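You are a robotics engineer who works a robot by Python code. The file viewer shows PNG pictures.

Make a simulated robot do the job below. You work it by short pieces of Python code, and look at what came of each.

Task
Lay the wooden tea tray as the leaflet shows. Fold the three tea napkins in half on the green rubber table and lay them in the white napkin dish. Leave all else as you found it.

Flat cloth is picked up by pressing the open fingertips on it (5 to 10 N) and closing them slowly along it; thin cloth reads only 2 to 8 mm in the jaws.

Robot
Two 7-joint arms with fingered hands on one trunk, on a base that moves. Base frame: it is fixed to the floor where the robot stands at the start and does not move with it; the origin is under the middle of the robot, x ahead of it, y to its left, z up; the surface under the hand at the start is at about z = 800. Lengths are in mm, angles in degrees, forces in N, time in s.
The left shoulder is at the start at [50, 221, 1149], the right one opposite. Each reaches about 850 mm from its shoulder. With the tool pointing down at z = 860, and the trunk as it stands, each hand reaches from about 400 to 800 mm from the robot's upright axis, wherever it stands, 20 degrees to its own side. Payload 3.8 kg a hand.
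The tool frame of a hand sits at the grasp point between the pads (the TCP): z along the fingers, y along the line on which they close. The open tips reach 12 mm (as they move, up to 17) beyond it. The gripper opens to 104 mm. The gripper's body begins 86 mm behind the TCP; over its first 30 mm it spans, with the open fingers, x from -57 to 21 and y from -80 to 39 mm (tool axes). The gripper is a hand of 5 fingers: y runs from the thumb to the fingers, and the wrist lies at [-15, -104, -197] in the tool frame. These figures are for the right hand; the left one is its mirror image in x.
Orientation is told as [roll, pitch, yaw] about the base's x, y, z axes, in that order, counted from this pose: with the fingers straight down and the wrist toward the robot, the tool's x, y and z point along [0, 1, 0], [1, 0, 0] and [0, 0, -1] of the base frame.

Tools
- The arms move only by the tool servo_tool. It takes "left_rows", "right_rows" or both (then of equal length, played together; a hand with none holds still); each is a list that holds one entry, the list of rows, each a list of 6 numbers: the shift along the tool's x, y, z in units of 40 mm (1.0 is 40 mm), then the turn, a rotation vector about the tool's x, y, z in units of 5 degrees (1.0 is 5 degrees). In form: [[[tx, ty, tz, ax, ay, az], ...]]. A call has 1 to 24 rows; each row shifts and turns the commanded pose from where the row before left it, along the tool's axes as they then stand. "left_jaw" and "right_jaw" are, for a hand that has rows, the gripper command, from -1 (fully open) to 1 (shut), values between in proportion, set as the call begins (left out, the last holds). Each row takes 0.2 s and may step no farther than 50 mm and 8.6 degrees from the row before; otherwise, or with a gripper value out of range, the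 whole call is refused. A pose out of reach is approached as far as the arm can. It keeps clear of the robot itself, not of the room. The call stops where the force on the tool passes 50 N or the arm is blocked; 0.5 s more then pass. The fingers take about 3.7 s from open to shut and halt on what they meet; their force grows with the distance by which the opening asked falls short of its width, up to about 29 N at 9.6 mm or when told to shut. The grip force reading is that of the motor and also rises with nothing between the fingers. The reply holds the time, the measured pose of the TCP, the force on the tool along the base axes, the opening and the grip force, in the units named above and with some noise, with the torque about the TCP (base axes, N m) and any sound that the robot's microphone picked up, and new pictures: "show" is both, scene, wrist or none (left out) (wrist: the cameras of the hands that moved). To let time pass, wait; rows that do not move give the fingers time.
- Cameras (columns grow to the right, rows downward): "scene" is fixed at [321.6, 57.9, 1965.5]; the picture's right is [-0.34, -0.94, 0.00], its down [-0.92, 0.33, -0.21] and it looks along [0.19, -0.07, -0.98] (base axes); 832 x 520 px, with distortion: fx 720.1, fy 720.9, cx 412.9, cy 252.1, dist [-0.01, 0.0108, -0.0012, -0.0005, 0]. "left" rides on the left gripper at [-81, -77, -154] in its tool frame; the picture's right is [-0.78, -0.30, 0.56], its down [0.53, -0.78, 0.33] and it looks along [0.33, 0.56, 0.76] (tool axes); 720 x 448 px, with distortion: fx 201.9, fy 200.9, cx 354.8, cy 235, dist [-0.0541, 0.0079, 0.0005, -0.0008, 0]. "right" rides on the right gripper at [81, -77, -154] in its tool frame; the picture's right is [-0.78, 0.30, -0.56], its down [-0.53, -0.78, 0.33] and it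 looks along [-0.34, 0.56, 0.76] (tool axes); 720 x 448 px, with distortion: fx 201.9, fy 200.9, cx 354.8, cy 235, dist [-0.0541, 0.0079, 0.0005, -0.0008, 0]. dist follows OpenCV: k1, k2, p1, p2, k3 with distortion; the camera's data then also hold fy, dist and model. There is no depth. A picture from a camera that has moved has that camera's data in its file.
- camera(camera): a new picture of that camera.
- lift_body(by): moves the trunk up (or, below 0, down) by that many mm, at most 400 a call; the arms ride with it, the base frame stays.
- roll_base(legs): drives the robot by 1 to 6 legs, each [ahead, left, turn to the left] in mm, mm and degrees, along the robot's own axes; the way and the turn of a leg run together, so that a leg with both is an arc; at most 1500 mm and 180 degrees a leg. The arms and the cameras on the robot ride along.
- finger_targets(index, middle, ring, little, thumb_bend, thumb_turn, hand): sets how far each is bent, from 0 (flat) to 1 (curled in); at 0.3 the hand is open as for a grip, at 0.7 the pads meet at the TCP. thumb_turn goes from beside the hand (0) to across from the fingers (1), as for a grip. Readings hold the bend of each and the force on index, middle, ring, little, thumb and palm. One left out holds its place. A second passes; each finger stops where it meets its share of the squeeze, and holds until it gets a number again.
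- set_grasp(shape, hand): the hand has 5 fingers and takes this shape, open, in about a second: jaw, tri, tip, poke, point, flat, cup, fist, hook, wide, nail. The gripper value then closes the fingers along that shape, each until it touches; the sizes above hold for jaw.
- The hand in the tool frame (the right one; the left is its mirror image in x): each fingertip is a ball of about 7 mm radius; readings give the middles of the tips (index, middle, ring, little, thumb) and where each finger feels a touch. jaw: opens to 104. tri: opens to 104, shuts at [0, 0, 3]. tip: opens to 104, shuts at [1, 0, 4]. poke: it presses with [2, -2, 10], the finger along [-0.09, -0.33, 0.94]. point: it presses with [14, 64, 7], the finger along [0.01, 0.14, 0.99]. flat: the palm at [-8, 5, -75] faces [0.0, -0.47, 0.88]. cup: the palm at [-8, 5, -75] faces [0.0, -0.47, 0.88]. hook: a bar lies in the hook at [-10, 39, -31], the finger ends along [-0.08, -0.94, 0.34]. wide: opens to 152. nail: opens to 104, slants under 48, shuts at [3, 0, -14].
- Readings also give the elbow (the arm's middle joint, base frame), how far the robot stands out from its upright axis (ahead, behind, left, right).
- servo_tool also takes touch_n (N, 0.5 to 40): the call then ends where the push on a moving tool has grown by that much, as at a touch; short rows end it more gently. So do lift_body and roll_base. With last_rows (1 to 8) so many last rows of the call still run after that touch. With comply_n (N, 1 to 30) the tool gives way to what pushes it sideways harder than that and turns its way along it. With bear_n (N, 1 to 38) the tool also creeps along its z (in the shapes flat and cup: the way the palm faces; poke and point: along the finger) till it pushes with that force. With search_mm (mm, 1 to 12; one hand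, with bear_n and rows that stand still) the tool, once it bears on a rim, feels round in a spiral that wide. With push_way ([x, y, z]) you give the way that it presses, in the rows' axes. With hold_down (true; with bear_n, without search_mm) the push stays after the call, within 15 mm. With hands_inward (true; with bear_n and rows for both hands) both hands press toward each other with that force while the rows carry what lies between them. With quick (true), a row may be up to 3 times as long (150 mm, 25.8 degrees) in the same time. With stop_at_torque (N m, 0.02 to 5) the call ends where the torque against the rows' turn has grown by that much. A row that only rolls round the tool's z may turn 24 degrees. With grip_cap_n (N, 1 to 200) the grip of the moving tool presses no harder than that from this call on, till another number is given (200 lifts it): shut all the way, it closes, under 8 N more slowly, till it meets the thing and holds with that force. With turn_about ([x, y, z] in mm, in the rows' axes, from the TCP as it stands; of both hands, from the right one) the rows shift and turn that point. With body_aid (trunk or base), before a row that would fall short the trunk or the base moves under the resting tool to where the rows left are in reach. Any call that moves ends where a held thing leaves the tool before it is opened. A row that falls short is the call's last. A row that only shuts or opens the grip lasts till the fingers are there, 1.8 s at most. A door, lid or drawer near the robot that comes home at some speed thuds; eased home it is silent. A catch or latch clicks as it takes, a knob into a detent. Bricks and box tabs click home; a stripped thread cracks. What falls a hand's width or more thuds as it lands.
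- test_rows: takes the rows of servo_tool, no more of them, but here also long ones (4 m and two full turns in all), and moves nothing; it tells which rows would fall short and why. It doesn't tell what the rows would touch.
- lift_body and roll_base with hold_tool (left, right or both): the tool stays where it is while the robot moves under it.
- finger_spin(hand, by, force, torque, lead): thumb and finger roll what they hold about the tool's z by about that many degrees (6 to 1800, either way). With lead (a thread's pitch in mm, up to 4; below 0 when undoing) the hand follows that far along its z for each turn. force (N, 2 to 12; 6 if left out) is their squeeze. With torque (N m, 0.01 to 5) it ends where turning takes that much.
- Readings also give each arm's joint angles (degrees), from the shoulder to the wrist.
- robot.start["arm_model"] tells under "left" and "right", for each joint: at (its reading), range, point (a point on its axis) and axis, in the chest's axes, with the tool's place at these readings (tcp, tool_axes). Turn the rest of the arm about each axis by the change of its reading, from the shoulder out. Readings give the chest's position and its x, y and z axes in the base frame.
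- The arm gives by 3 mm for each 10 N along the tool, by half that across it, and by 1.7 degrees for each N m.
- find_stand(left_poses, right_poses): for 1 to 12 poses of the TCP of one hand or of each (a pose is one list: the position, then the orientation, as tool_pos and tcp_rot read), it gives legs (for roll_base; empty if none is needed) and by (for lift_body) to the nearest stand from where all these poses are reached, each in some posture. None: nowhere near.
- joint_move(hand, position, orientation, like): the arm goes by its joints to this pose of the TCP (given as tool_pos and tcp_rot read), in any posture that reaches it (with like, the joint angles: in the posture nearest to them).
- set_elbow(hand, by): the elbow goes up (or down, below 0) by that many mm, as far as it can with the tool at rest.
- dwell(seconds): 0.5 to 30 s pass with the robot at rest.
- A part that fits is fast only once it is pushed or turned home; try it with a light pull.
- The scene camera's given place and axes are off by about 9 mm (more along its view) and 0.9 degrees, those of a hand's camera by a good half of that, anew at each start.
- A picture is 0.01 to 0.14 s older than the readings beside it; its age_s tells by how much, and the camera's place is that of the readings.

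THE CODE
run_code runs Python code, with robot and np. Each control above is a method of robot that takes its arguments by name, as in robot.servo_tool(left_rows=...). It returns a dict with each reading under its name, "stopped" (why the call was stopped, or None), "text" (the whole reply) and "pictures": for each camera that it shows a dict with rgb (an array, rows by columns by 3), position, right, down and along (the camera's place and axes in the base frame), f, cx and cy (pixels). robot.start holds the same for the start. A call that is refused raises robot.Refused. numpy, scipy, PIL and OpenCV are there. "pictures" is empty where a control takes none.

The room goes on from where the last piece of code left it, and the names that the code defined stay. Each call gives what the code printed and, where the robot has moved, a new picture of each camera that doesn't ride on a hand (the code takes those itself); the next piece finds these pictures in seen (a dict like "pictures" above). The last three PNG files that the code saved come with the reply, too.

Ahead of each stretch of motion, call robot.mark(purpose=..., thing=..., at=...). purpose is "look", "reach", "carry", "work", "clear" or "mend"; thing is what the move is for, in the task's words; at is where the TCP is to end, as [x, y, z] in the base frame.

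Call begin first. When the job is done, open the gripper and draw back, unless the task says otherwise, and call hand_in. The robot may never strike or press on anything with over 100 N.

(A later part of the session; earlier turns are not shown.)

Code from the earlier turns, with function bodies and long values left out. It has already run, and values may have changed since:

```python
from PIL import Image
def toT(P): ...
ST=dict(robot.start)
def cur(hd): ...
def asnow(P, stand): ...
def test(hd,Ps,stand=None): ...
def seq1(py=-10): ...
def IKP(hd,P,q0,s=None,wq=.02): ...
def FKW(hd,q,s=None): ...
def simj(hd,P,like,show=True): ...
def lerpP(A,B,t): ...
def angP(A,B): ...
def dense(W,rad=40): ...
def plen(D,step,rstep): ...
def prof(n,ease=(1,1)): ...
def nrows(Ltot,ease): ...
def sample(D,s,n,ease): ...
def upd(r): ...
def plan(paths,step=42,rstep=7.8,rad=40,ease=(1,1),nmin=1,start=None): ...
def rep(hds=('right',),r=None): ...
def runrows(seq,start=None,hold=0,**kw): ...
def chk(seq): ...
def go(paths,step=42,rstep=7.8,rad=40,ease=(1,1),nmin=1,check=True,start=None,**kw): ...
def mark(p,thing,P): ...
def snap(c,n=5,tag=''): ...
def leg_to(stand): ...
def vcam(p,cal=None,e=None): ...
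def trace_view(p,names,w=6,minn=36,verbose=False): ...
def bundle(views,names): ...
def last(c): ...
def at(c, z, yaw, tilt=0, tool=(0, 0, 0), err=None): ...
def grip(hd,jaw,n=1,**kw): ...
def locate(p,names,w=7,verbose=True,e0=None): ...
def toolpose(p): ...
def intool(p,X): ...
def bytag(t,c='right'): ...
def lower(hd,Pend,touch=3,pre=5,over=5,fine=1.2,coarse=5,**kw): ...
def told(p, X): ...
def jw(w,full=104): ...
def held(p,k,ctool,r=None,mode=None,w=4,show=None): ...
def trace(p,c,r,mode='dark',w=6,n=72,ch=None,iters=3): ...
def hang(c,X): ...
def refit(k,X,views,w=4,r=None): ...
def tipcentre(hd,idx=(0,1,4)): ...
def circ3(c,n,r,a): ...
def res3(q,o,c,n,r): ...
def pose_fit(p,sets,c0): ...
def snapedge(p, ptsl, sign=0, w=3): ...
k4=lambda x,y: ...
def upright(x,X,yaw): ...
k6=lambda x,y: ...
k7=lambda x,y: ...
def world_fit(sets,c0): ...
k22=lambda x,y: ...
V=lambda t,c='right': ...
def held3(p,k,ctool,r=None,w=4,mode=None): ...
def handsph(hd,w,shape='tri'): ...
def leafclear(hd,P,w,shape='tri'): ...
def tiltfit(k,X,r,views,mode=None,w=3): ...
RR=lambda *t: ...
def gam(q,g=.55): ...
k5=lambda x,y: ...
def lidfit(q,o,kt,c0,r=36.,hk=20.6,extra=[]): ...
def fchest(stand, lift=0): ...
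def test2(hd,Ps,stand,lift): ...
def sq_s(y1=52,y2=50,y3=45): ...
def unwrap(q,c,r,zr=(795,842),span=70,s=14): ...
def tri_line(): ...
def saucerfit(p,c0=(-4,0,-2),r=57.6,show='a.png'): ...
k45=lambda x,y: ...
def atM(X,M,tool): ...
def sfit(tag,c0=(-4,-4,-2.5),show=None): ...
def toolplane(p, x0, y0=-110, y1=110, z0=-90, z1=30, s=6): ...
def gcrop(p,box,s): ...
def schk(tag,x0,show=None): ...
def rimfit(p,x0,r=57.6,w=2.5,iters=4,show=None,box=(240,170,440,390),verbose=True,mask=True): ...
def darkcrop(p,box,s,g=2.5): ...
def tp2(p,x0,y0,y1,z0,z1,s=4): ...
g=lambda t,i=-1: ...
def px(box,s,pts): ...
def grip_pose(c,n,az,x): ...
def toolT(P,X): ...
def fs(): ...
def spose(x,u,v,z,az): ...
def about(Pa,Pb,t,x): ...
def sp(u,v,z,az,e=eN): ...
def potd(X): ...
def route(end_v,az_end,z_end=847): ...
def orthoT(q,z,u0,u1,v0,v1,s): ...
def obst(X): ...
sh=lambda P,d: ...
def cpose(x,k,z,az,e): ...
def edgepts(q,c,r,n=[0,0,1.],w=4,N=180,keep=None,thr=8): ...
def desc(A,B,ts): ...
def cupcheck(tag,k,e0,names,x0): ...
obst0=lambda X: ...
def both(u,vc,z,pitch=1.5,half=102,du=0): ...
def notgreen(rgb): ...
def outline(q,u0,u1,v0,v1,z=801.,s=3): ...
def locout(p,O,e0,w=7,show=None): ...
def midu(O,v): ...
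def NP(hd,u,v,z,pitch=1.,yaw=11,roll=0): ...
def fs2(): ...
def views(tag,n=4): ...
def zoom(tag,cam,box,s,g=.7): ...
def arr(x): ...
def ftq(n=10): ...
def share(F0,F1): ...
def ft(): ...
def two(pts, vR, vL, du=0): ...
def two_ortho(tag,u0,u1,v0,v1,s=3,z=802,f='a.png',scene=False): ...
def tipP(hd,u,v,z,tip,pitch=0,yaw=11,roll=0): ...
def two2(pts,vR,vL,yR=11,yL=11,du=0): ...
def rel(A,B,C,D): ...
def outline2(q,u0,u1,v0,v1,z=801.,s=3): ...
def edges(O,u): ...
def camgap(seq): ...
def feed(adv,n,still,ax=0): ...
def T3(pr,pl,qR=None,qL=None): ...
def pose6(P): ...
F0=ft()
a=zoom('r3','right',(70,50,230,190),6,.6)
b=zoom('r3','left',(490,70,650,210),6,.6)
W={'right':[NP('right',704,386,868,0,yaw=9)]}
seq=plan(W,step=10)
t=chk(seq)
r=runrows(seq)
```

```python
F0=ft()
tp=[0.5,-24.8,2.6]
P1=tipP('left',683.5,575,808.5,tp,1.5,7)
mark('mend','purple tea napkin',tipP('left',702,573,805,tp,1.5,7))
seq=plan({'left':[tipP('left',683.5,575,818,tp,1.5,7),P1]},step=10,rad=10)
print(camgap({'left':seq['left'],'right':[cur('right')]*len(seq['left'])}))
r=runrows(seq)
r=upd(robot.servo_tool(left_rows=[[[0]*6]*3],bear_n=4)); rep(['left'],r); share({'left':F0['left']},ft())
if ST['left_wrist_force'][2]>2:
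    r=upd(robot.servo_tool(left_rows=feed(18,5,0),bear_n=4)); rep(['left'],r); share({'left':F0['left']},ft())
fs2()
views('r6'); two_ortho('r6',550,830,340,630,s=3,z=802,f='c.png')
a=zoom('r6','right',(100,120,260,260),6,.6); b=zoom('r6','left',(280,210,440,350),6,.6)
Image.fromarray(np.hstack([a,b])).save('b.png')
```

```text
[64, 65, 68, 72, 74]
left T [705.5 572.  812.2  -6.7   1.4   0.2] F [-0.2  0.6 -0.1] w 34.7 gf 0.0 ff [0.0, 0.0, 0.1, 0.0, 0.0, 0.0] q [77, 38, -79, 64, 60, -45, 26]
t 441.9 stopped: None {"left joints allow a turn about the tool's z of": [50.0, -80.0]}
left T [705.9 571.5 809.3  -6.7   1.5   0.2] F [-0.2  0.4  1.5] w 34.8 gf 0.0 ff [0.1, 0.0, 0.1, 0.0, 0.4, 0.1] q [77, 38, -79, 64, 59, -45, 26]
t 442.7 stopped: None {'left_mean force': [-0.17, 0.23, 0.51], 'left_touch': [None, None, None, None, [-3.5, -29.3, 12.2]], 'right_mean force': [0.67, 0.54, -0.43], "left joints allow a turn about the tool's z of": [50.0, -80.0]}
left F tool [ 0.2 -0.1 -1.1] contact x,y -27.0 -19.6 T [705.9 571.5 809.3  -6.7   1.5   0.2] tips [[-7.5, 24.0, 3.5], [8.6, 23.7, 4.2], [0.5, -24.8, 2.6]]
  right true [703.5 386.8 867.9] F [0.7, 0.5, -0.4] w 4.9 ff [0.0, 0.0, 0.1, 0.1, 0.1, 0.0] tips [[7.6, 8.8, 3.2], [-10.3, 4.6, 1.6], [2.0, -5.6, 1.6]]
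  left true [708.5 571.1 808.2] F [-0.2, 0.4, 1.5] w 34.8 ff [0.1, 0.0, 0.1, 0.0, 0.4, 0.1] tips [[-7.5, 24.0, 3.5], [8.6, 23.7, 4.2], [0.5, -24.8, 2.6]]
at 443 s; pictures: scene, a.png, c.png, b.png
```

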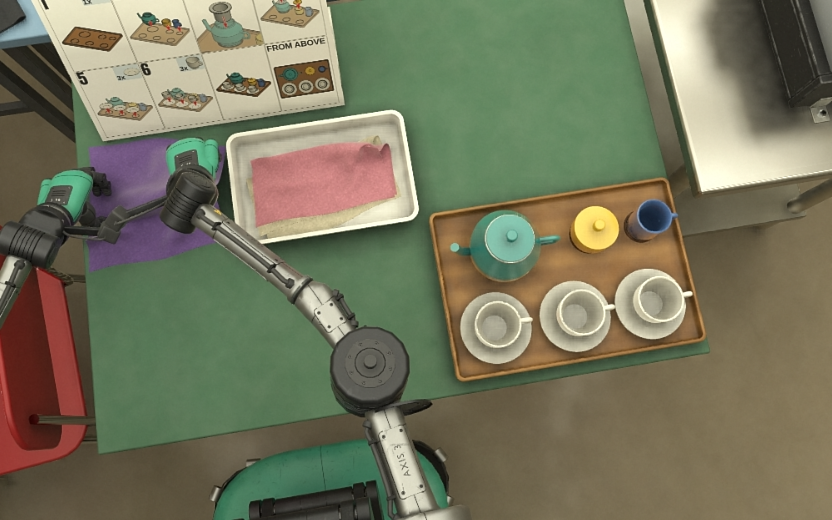

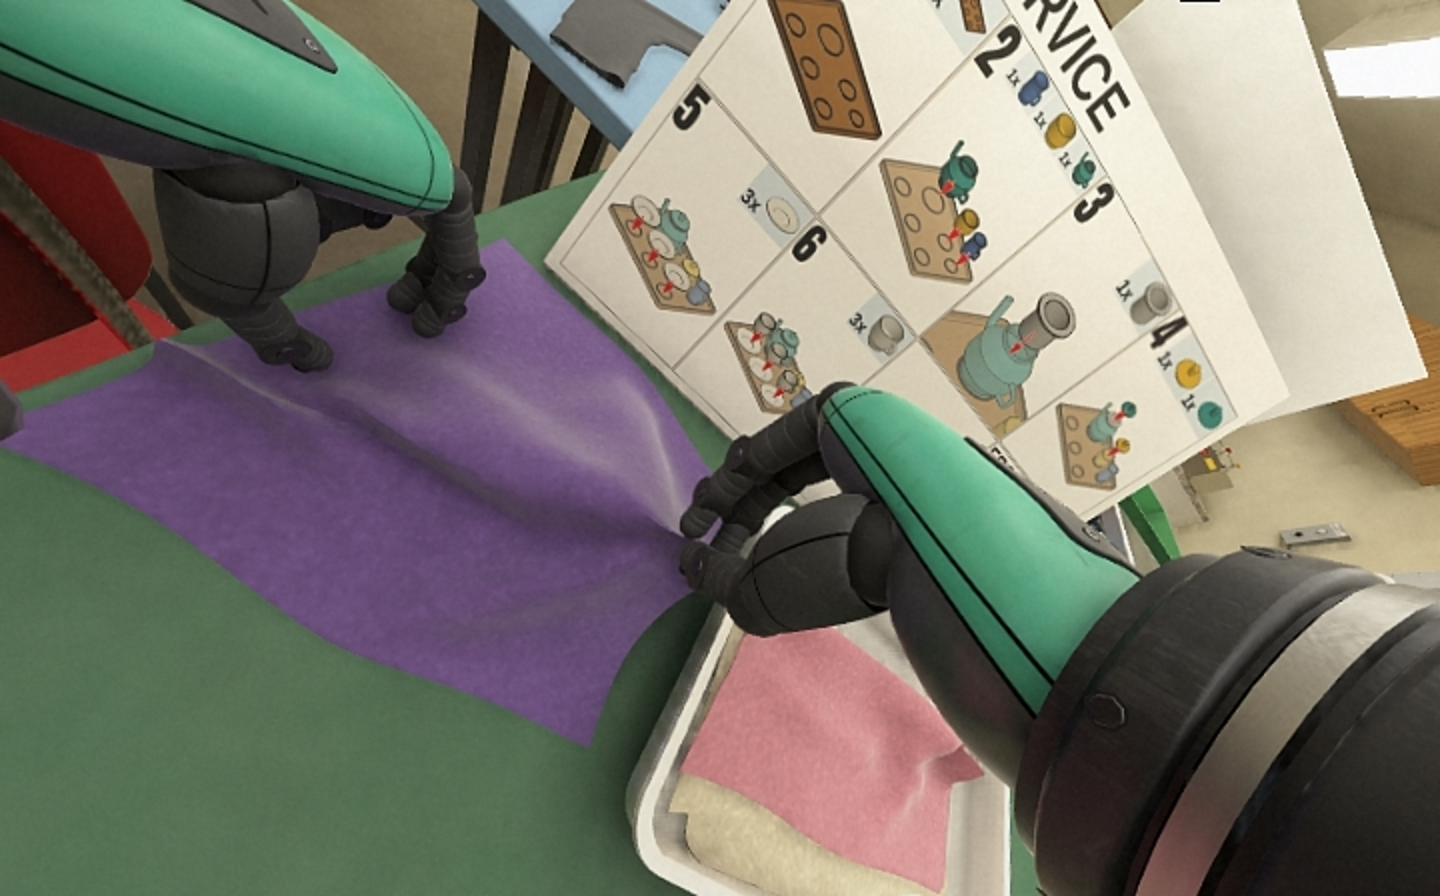

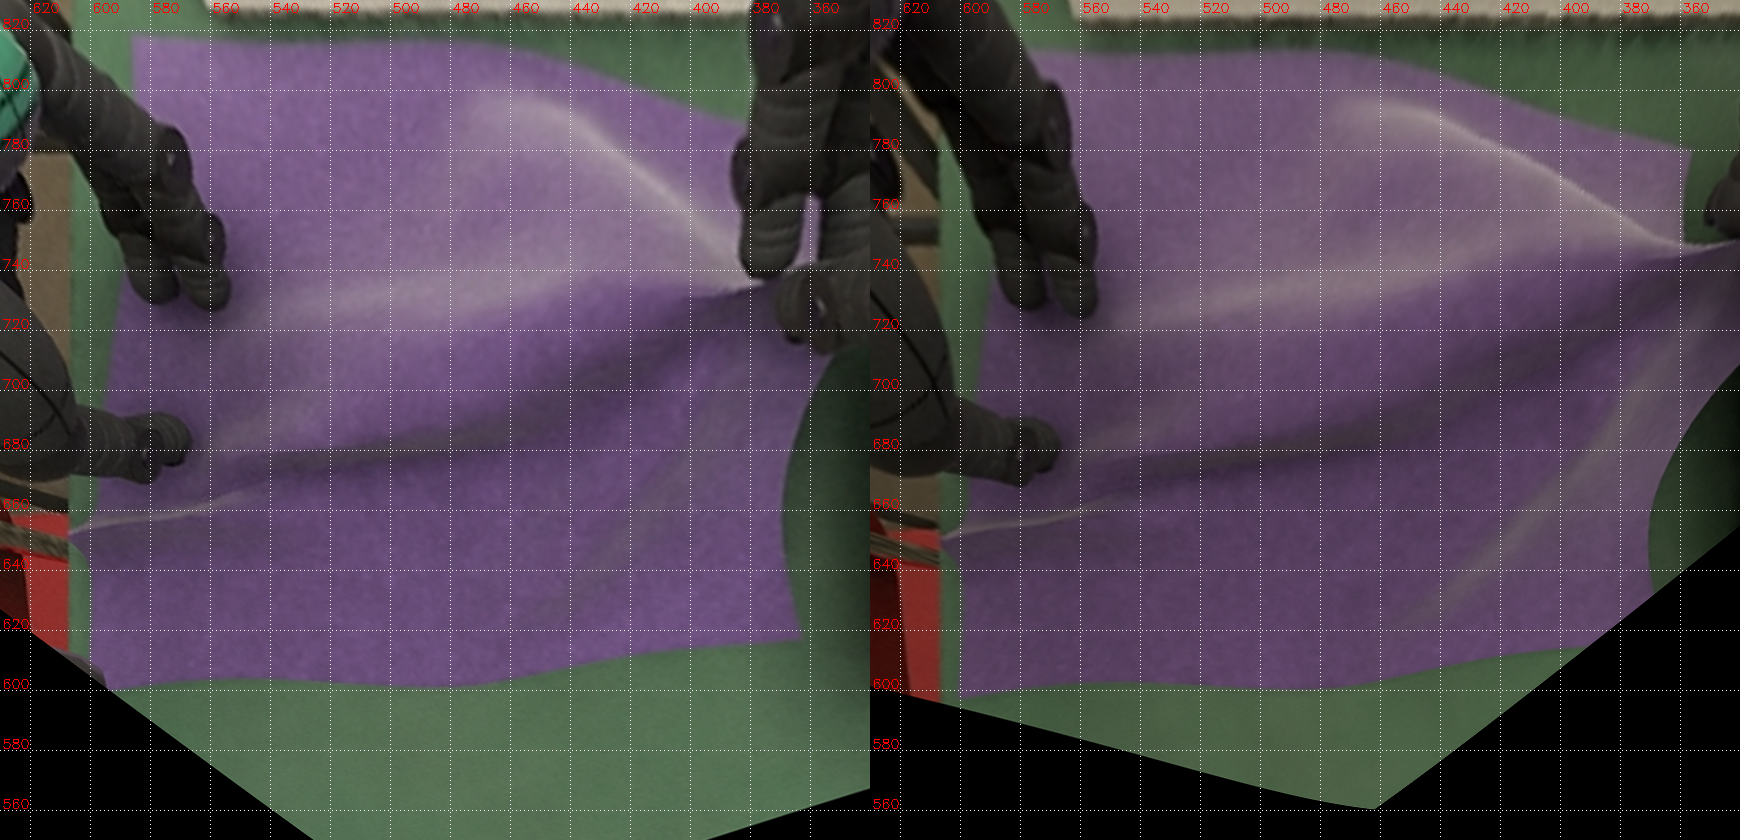

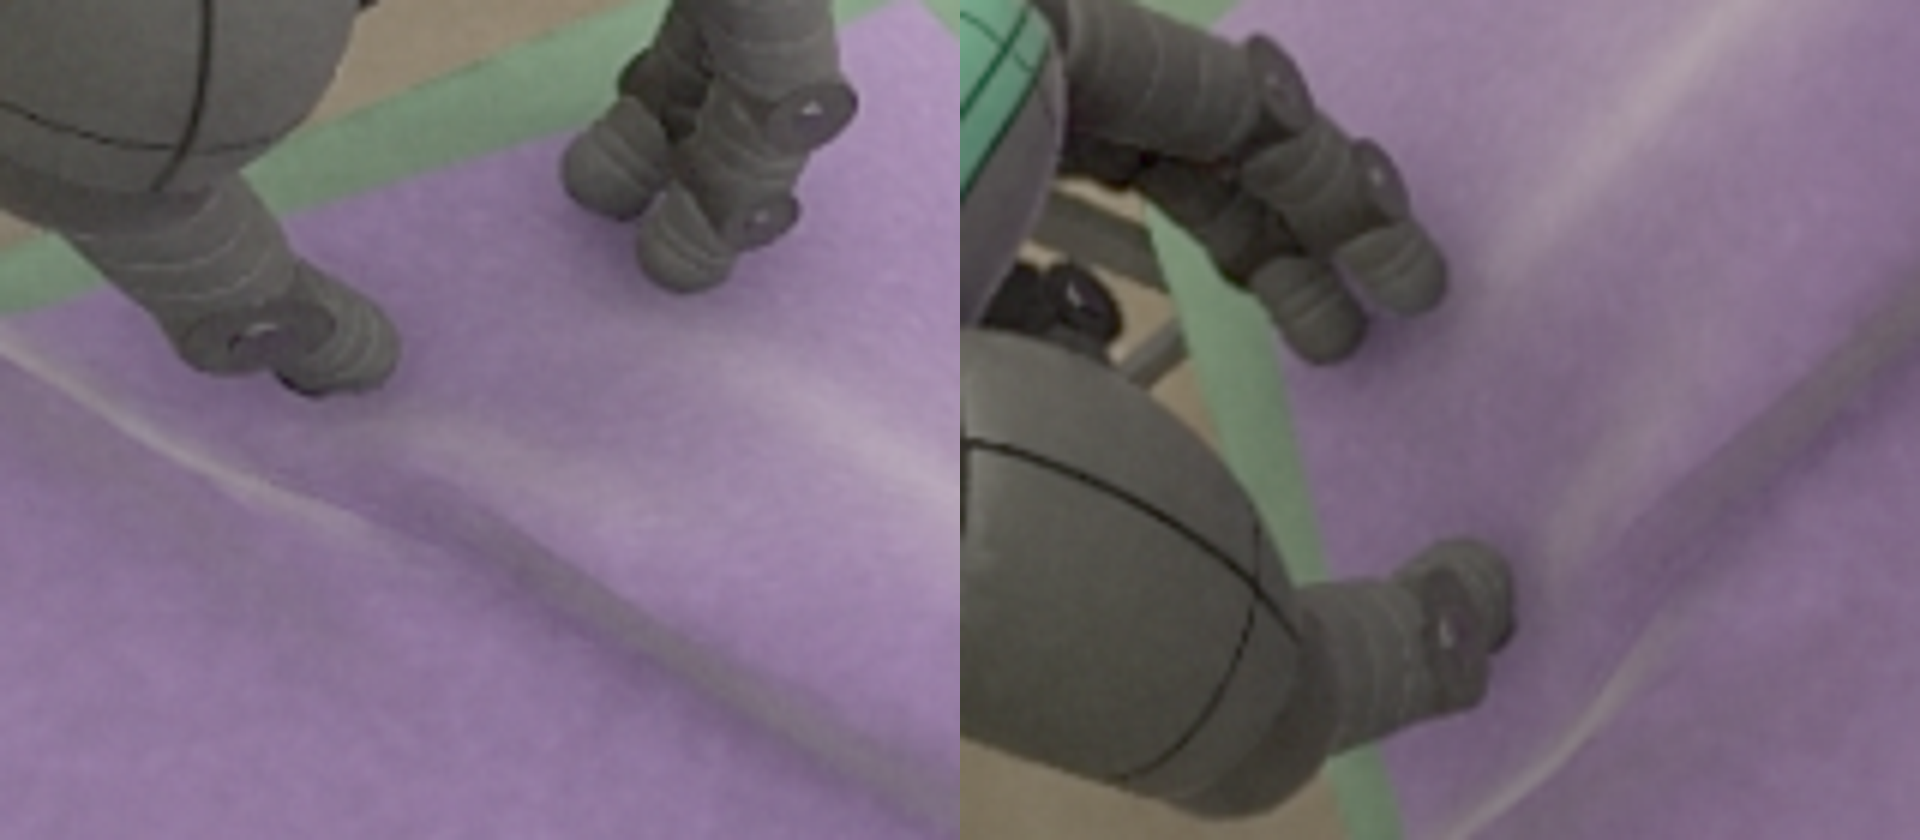

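```python
r=upd(robot.servo_tool(left_rows=[[[0]*6]+feed(18,5,0)[0]],bear_n=4.5)); rep(['left'],r); share({'left':F0['left']},ft())
fs2()
views('r7'); two_ortho('r7',550,830,340,630,s=3,z=802,f='c.png')
a=zoom('r7','right',(100,120,260,260),6,.6); b=zoom('r7','left',(280,210,440,350),6,.6)
Image.fromarray(np.hstack([a,b])).save('b.png')
```

```text
left T [723.4 569.3 809.3  -6.7   1.4   0.2] F [-1.8  0.7  3.1] w 32.8 gf 0.1 ff [0.0, 0.0, 0.1, 0.1, 0.3, 0.0] q [77, 34, -78, 56, 62, -44, 22]
t 444.4 stopped: None {'left_touch': [None, None, None, None, [-4.3, -25.8, 12.0]], "left joints allow a turn about the tool's z of": [40.0, -70.0]}
left F tool [-0.  -1.7 -2.7] contact x,y -9.6 -25.2 T [723.4 569.3 809.3  -6.7   1.4   0.2] tips [[-7.5, 24.0, 3.5], [8.6, 23.7, 4.2], [0.1, -22.3, 3.2]]
  right true [703.7 386.7 867.8] F [0.7, 0.2, -0.4] w 4.9 ff [0.0, 0.1, 0.0, 0.1, 0.0, 0.0] tips [[7.6, 8.8, 3.2], [-10.3, 4.6, 1.6], [2.0, -5.6, 1.6]]
  left true [725.9 569.  808.2] F [-1.8, 0.7, 3.1] w 32.8 ff [0.0, 0.0, 0.1, 0.1, 0.3, 0.0] tips [[-7.5, 24.0, 3.5], [8.6, 23.7, 4.2], [0.1, -22.3, 3.2]]
at 444 s; pictures: scene, a.png, c.png, b.png
```

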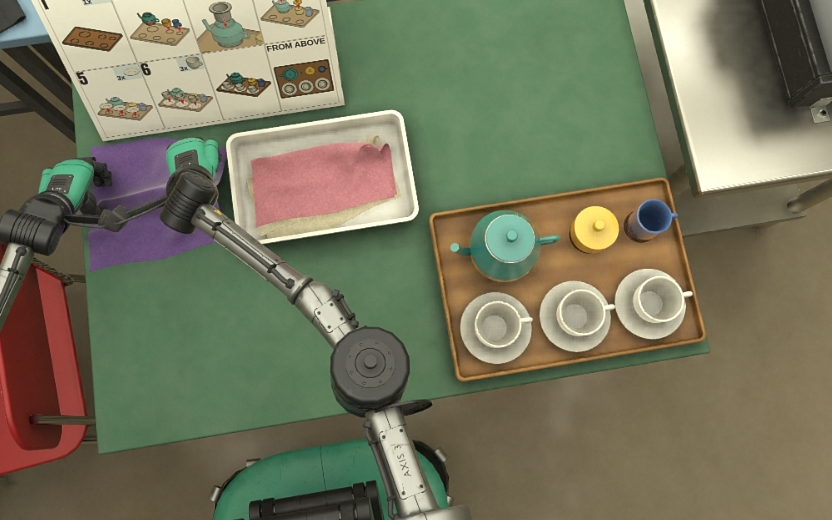

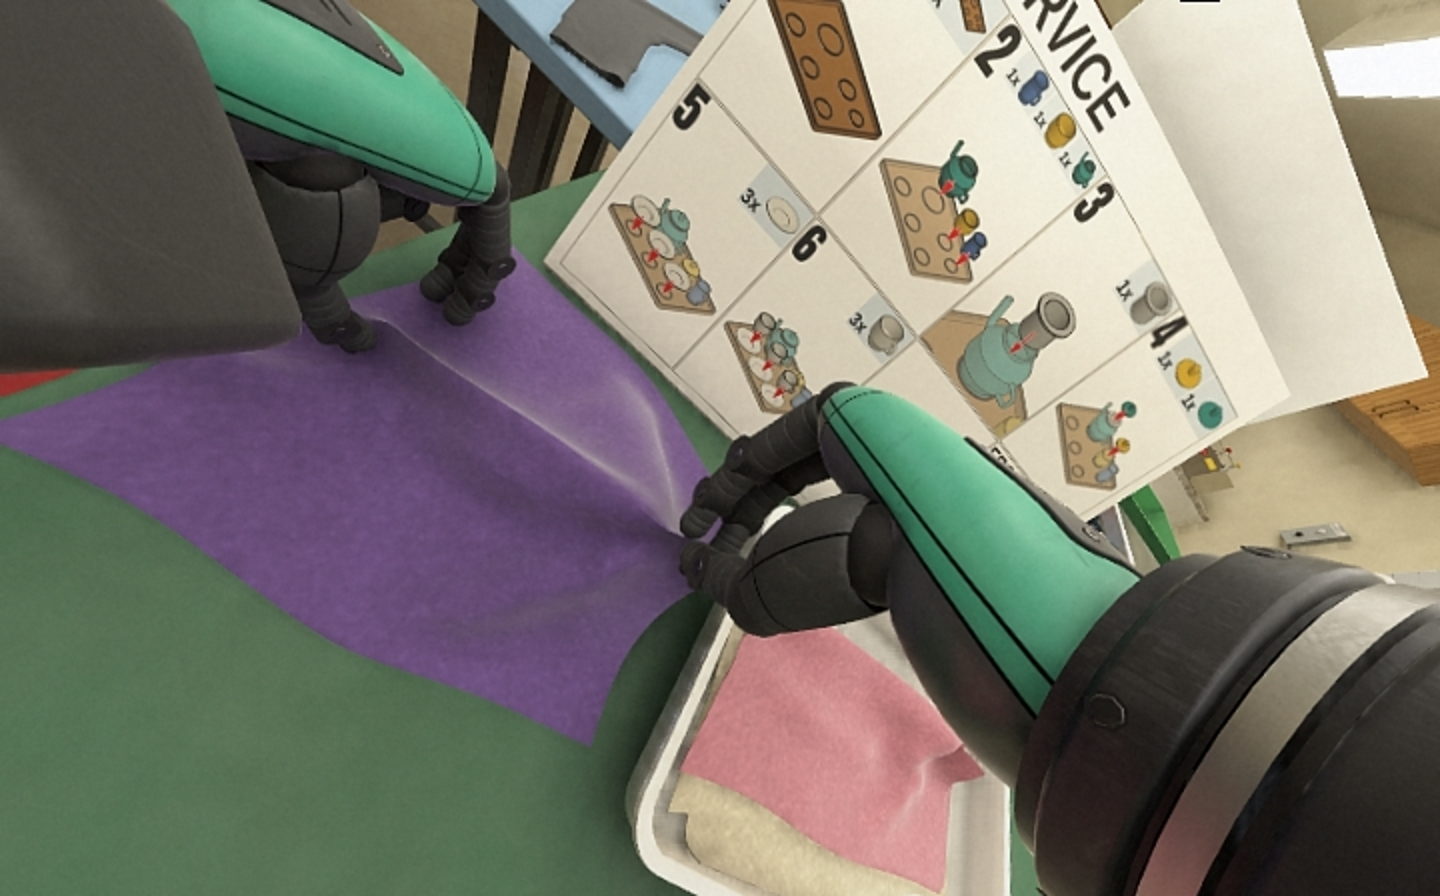

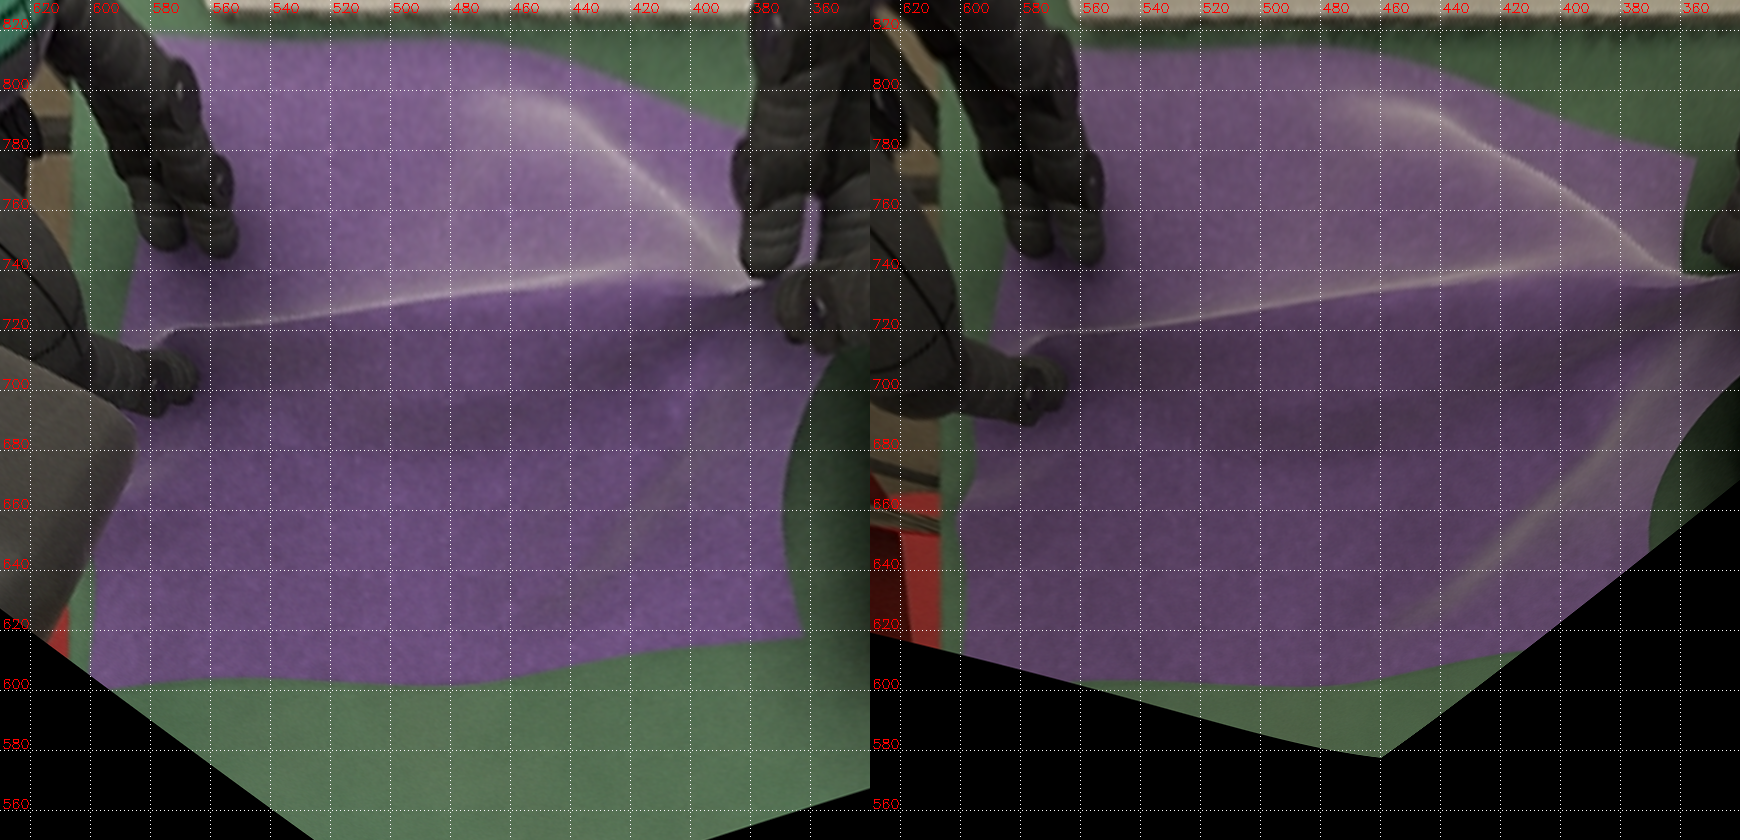

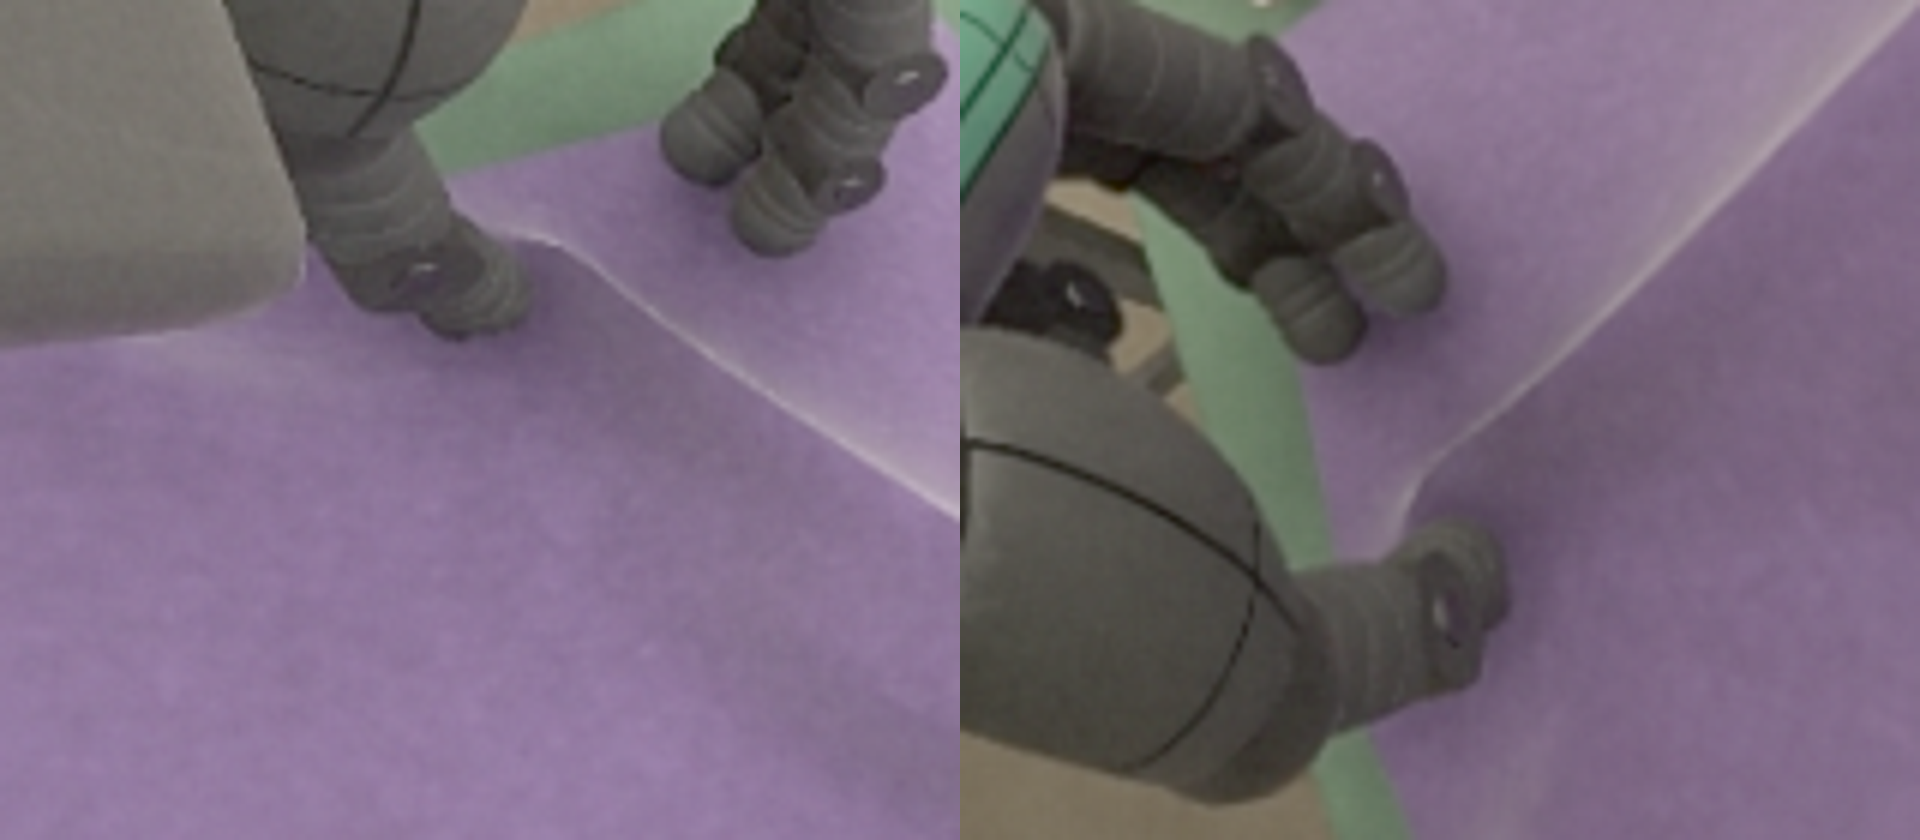

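```python
mark('work','purple tea napkin',NP('left',717,570,808,1,yaw=7))
r=upd(robot.servo_tool(left_rows=feed(-9,4,4,0.1),left_jaw=1,bear_n=4,grip_cap_n=12)); rep(['left'],r); share({'left':F0['left']},ft())
fs2()
views('r8'); two_ortho('r8',550,830,340,630,s=3,z=802,f='c.png')
a=zoom('r8','right',(100,100,260,240),6,.6); b=zoom('r8','left',(280,210,440,350),6,.6)
Image.fromarray(np.hstack([a,b])).save('b.png')
```

```text
left T [714.5 569.8 809.6  -6.8   0.9   0.2] F [-1.7 -0.9  3.6] w 0.0 gf 11.7 ff [0.1, 0.1, 0.0, 0.0, 0.1, 0.0] q [77, 36, -78, 60, 61, -45, 24]
t 446.6 stopped: None {'left_mean force': [-1.11, 0.31, 4.1], 'right_mean force': [0.6, 0.68, -0.48], "left joints allow a turn about the tool's z of": [40.0, -70.0]}
left F tool [-1.5 -1.2 -3.2] contact x,y 4.1 -9.2 T [714.5 569.8 809.6  -6.8   0.9   0.2] tips [[-8.6, 2.9, 4.5], [9.1, 2.4, 3.1], [-0.1, -9.1, 4.1]]
  right true [703.2 387.  867.9] F [0.8, 1.2, -0.7] w 4.9 ff [0.1, 0.0, 0.1, 0.0, 0.0, 0.1] tips [[7.6, 8.8, 3.2], [-10.3, 4.6, 1.6], [2.0, -5.6, 1.6]]
  left true [717.1 569.5 808.5] F [-1.7, -0.9, 3.6] w 0.0 ff [0.1, 0.1, 0.0, 0.0, 0.1, 0.0] tips [[-8.6, 2.9, 4.5], [9.1, 2.4, 3.1], [-0.1, -9.1, 4.1]]
at 447 s; pictures: scene, a.png, c.png, b.png
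```

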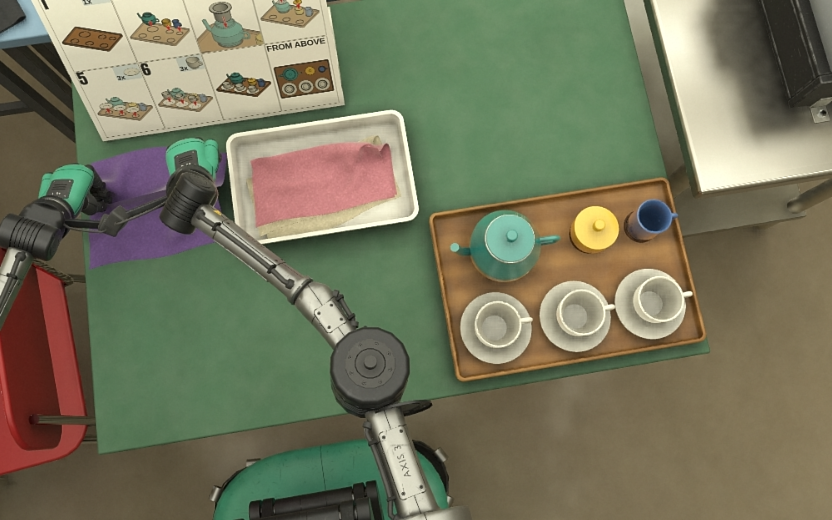

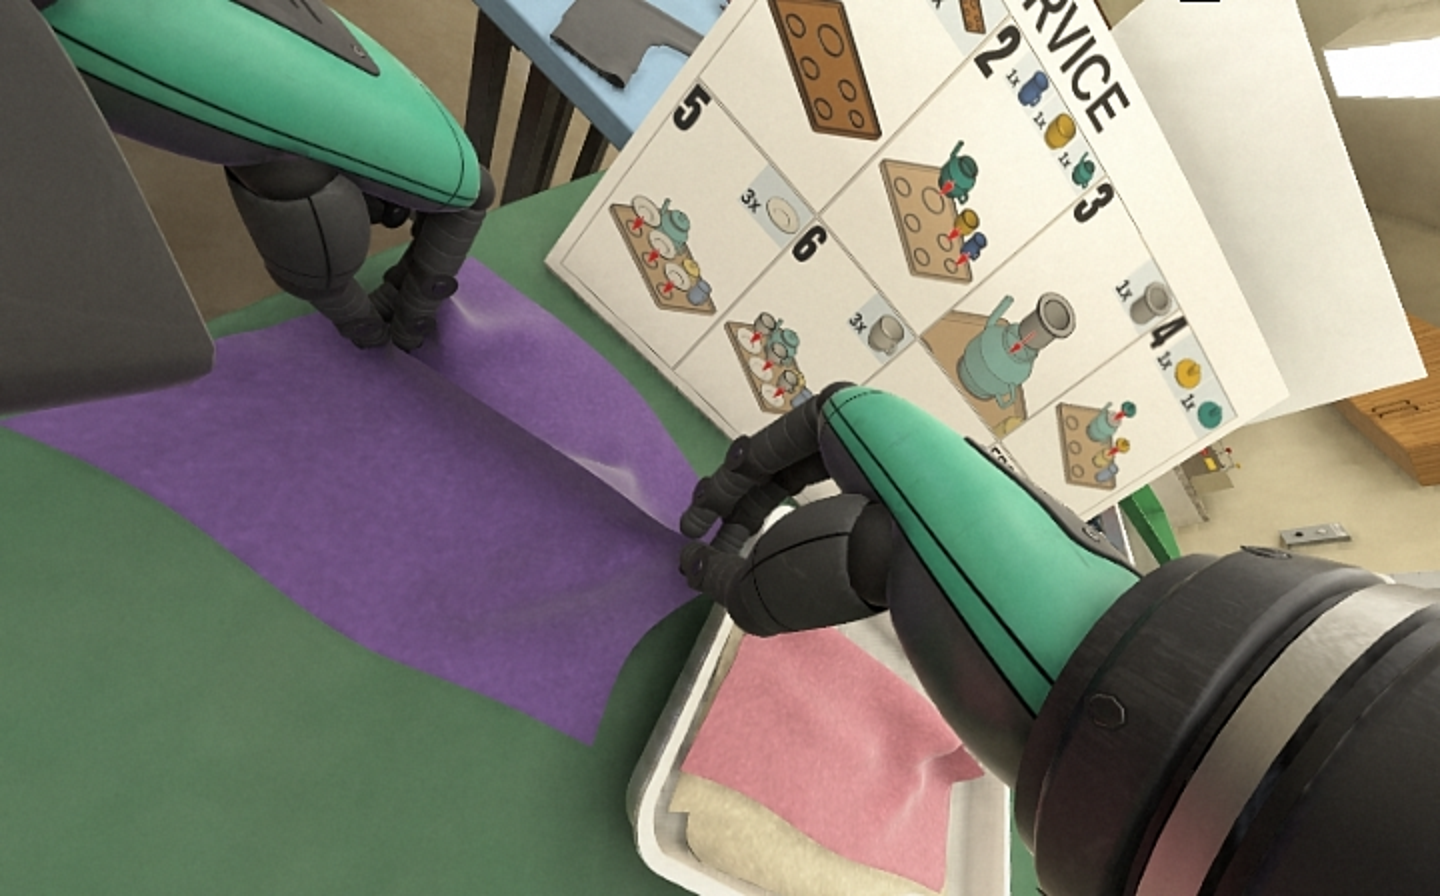

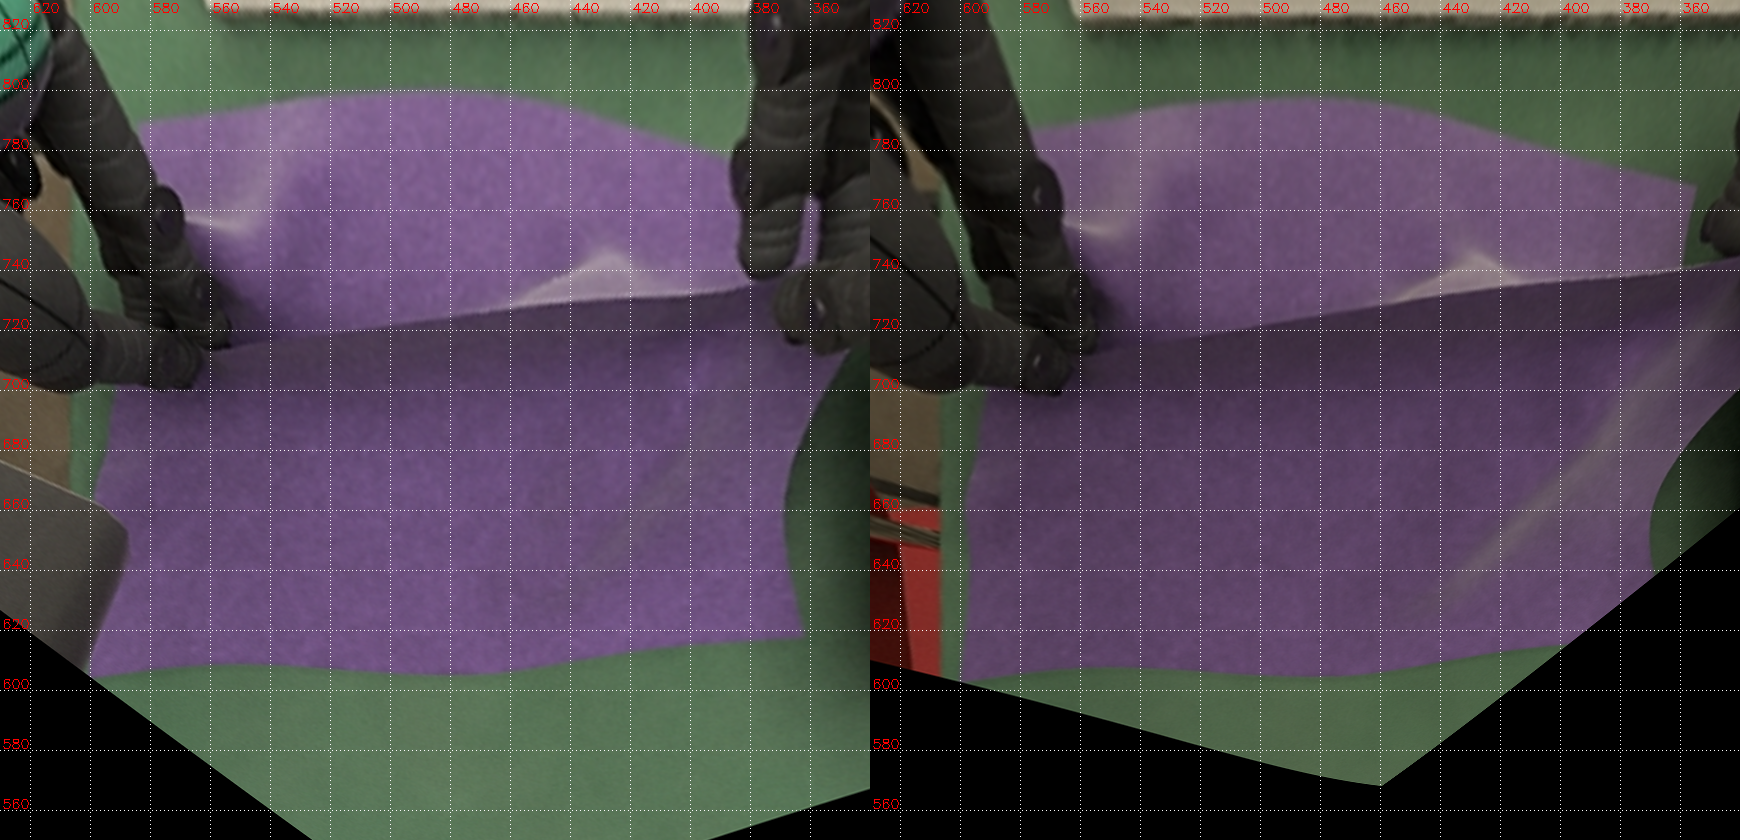

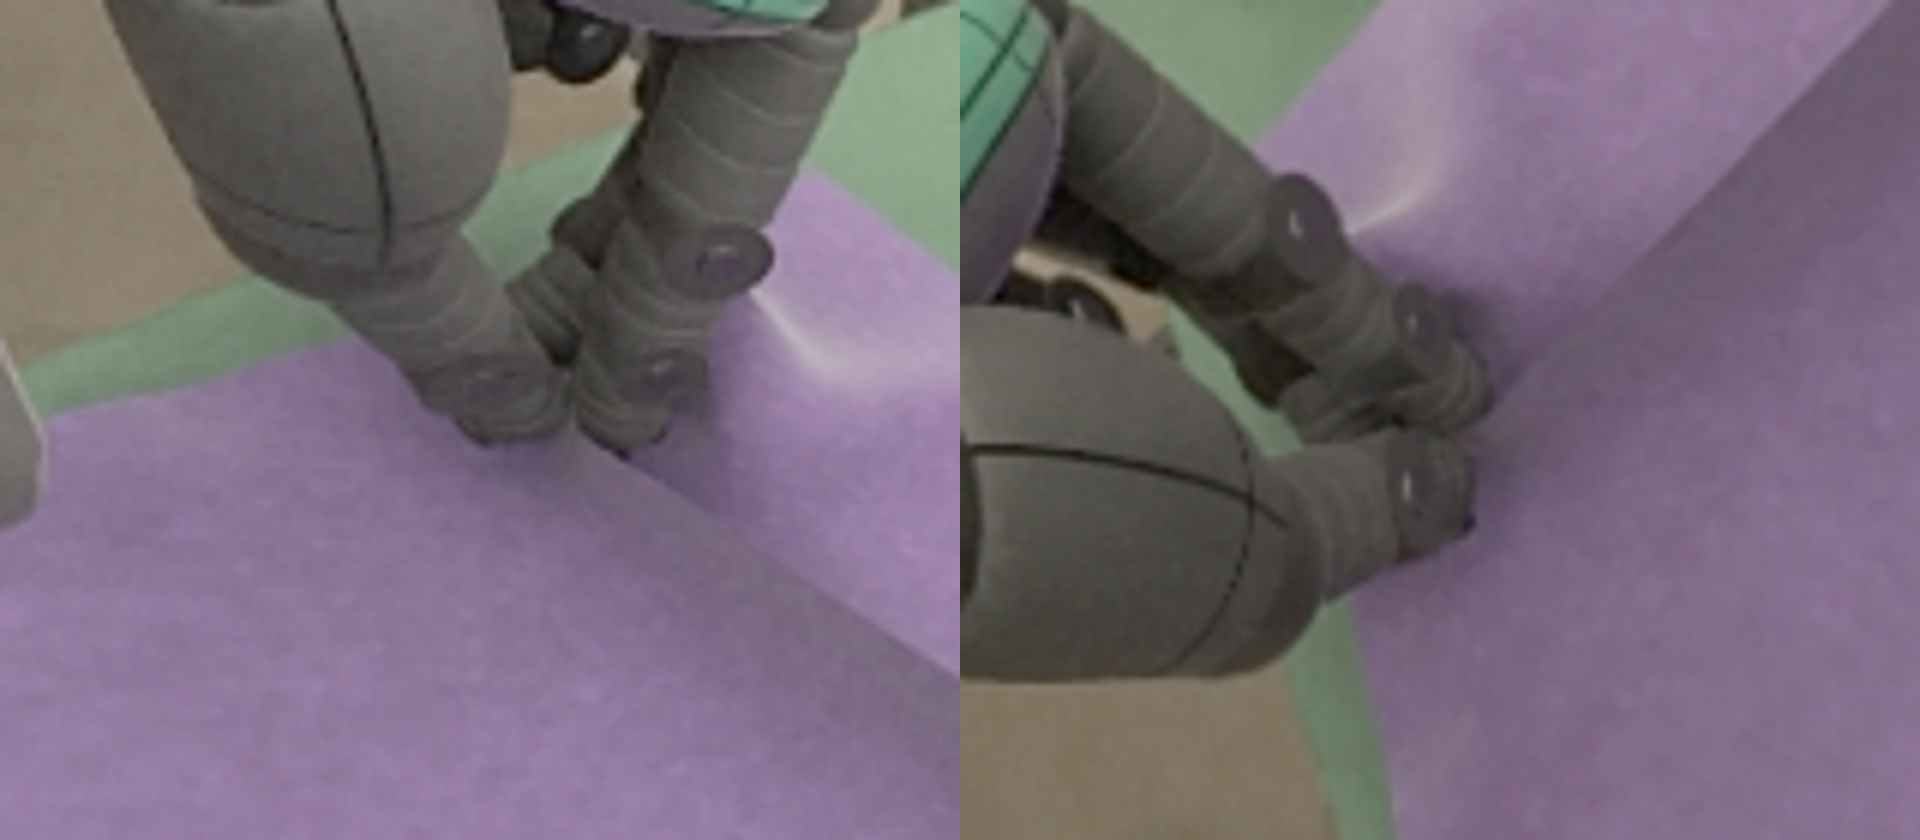

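```python
W={'right':[NP('right',703,386,871,0,yaw=11),NP('right',700,383,878,0,yaw=11)],'left':[NP('left',715,571,828,0.5,yaw=11),NP('left',706,575,878,0,yaw=11)]}
seq=plan(W,step=12,rad=15)
print(camgap(seq)); t=chk(seq); print(t); assert 'would fall short' not in t
mark('work','purple tea napkin',W['left'][-1])
r=runrows(seq); fs2()
views('r9'); two_ortho('r9',550,830,340,630,s=3,z=802,f='c.png')
```

```text
[74, 72, 69, 66, 63, 62, 62, 63]
every row is in reach
right T [703.4 380.8 880.3  10.9  -0.1   0.4] F [ 0.9  2.  -0.2] w 4.9 gf 12.4 ff [0.0, 0.0, 0.1, 0.0, 0.1, 0.0] q [88, 0, -83, 45, 55, -57, 41]
left T [703.8 575.1 877.2 -10.9   0.4   0.2] F [-0.1 -1.4  0.3] w 0.0 gf 11.9 ff [0.1, 0.0, 0.1, 0.0, 0.1, 0.0] q [81, 41, -74, 68, 66, -53, 18]
t 448.7 stopped: None {"left joints allow a turn about the tool's z of": [50.0, -90.0], "right joints allow a turn about the tool's z of": [30.0, -40.0]}
  right true [700.7 383.  877.8] F [0.9, 2.0, -0.2] w 4.9 ff [0.0, 0.0, 0.1, 0.0, 0.1, 0.0] tips [[7.6, 8.8, 3.2], [-10.3, 4.6, 1.6], [1.8, -7.0, 1.7]]
  left true [706.4 574.8 876.1] F [-0.1, -1.4, 0.3] w 0.0 ff [0.1, 0.0, 0.1, 0.0, 0.1, 0.0] tips [[-9.9, 0.7, 3.3], [9.8, 2.0, 3.3], [-0.1, -7.8, 4.0]]
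at 449 s; pictures: scene, a.png, b.png, c.png
```

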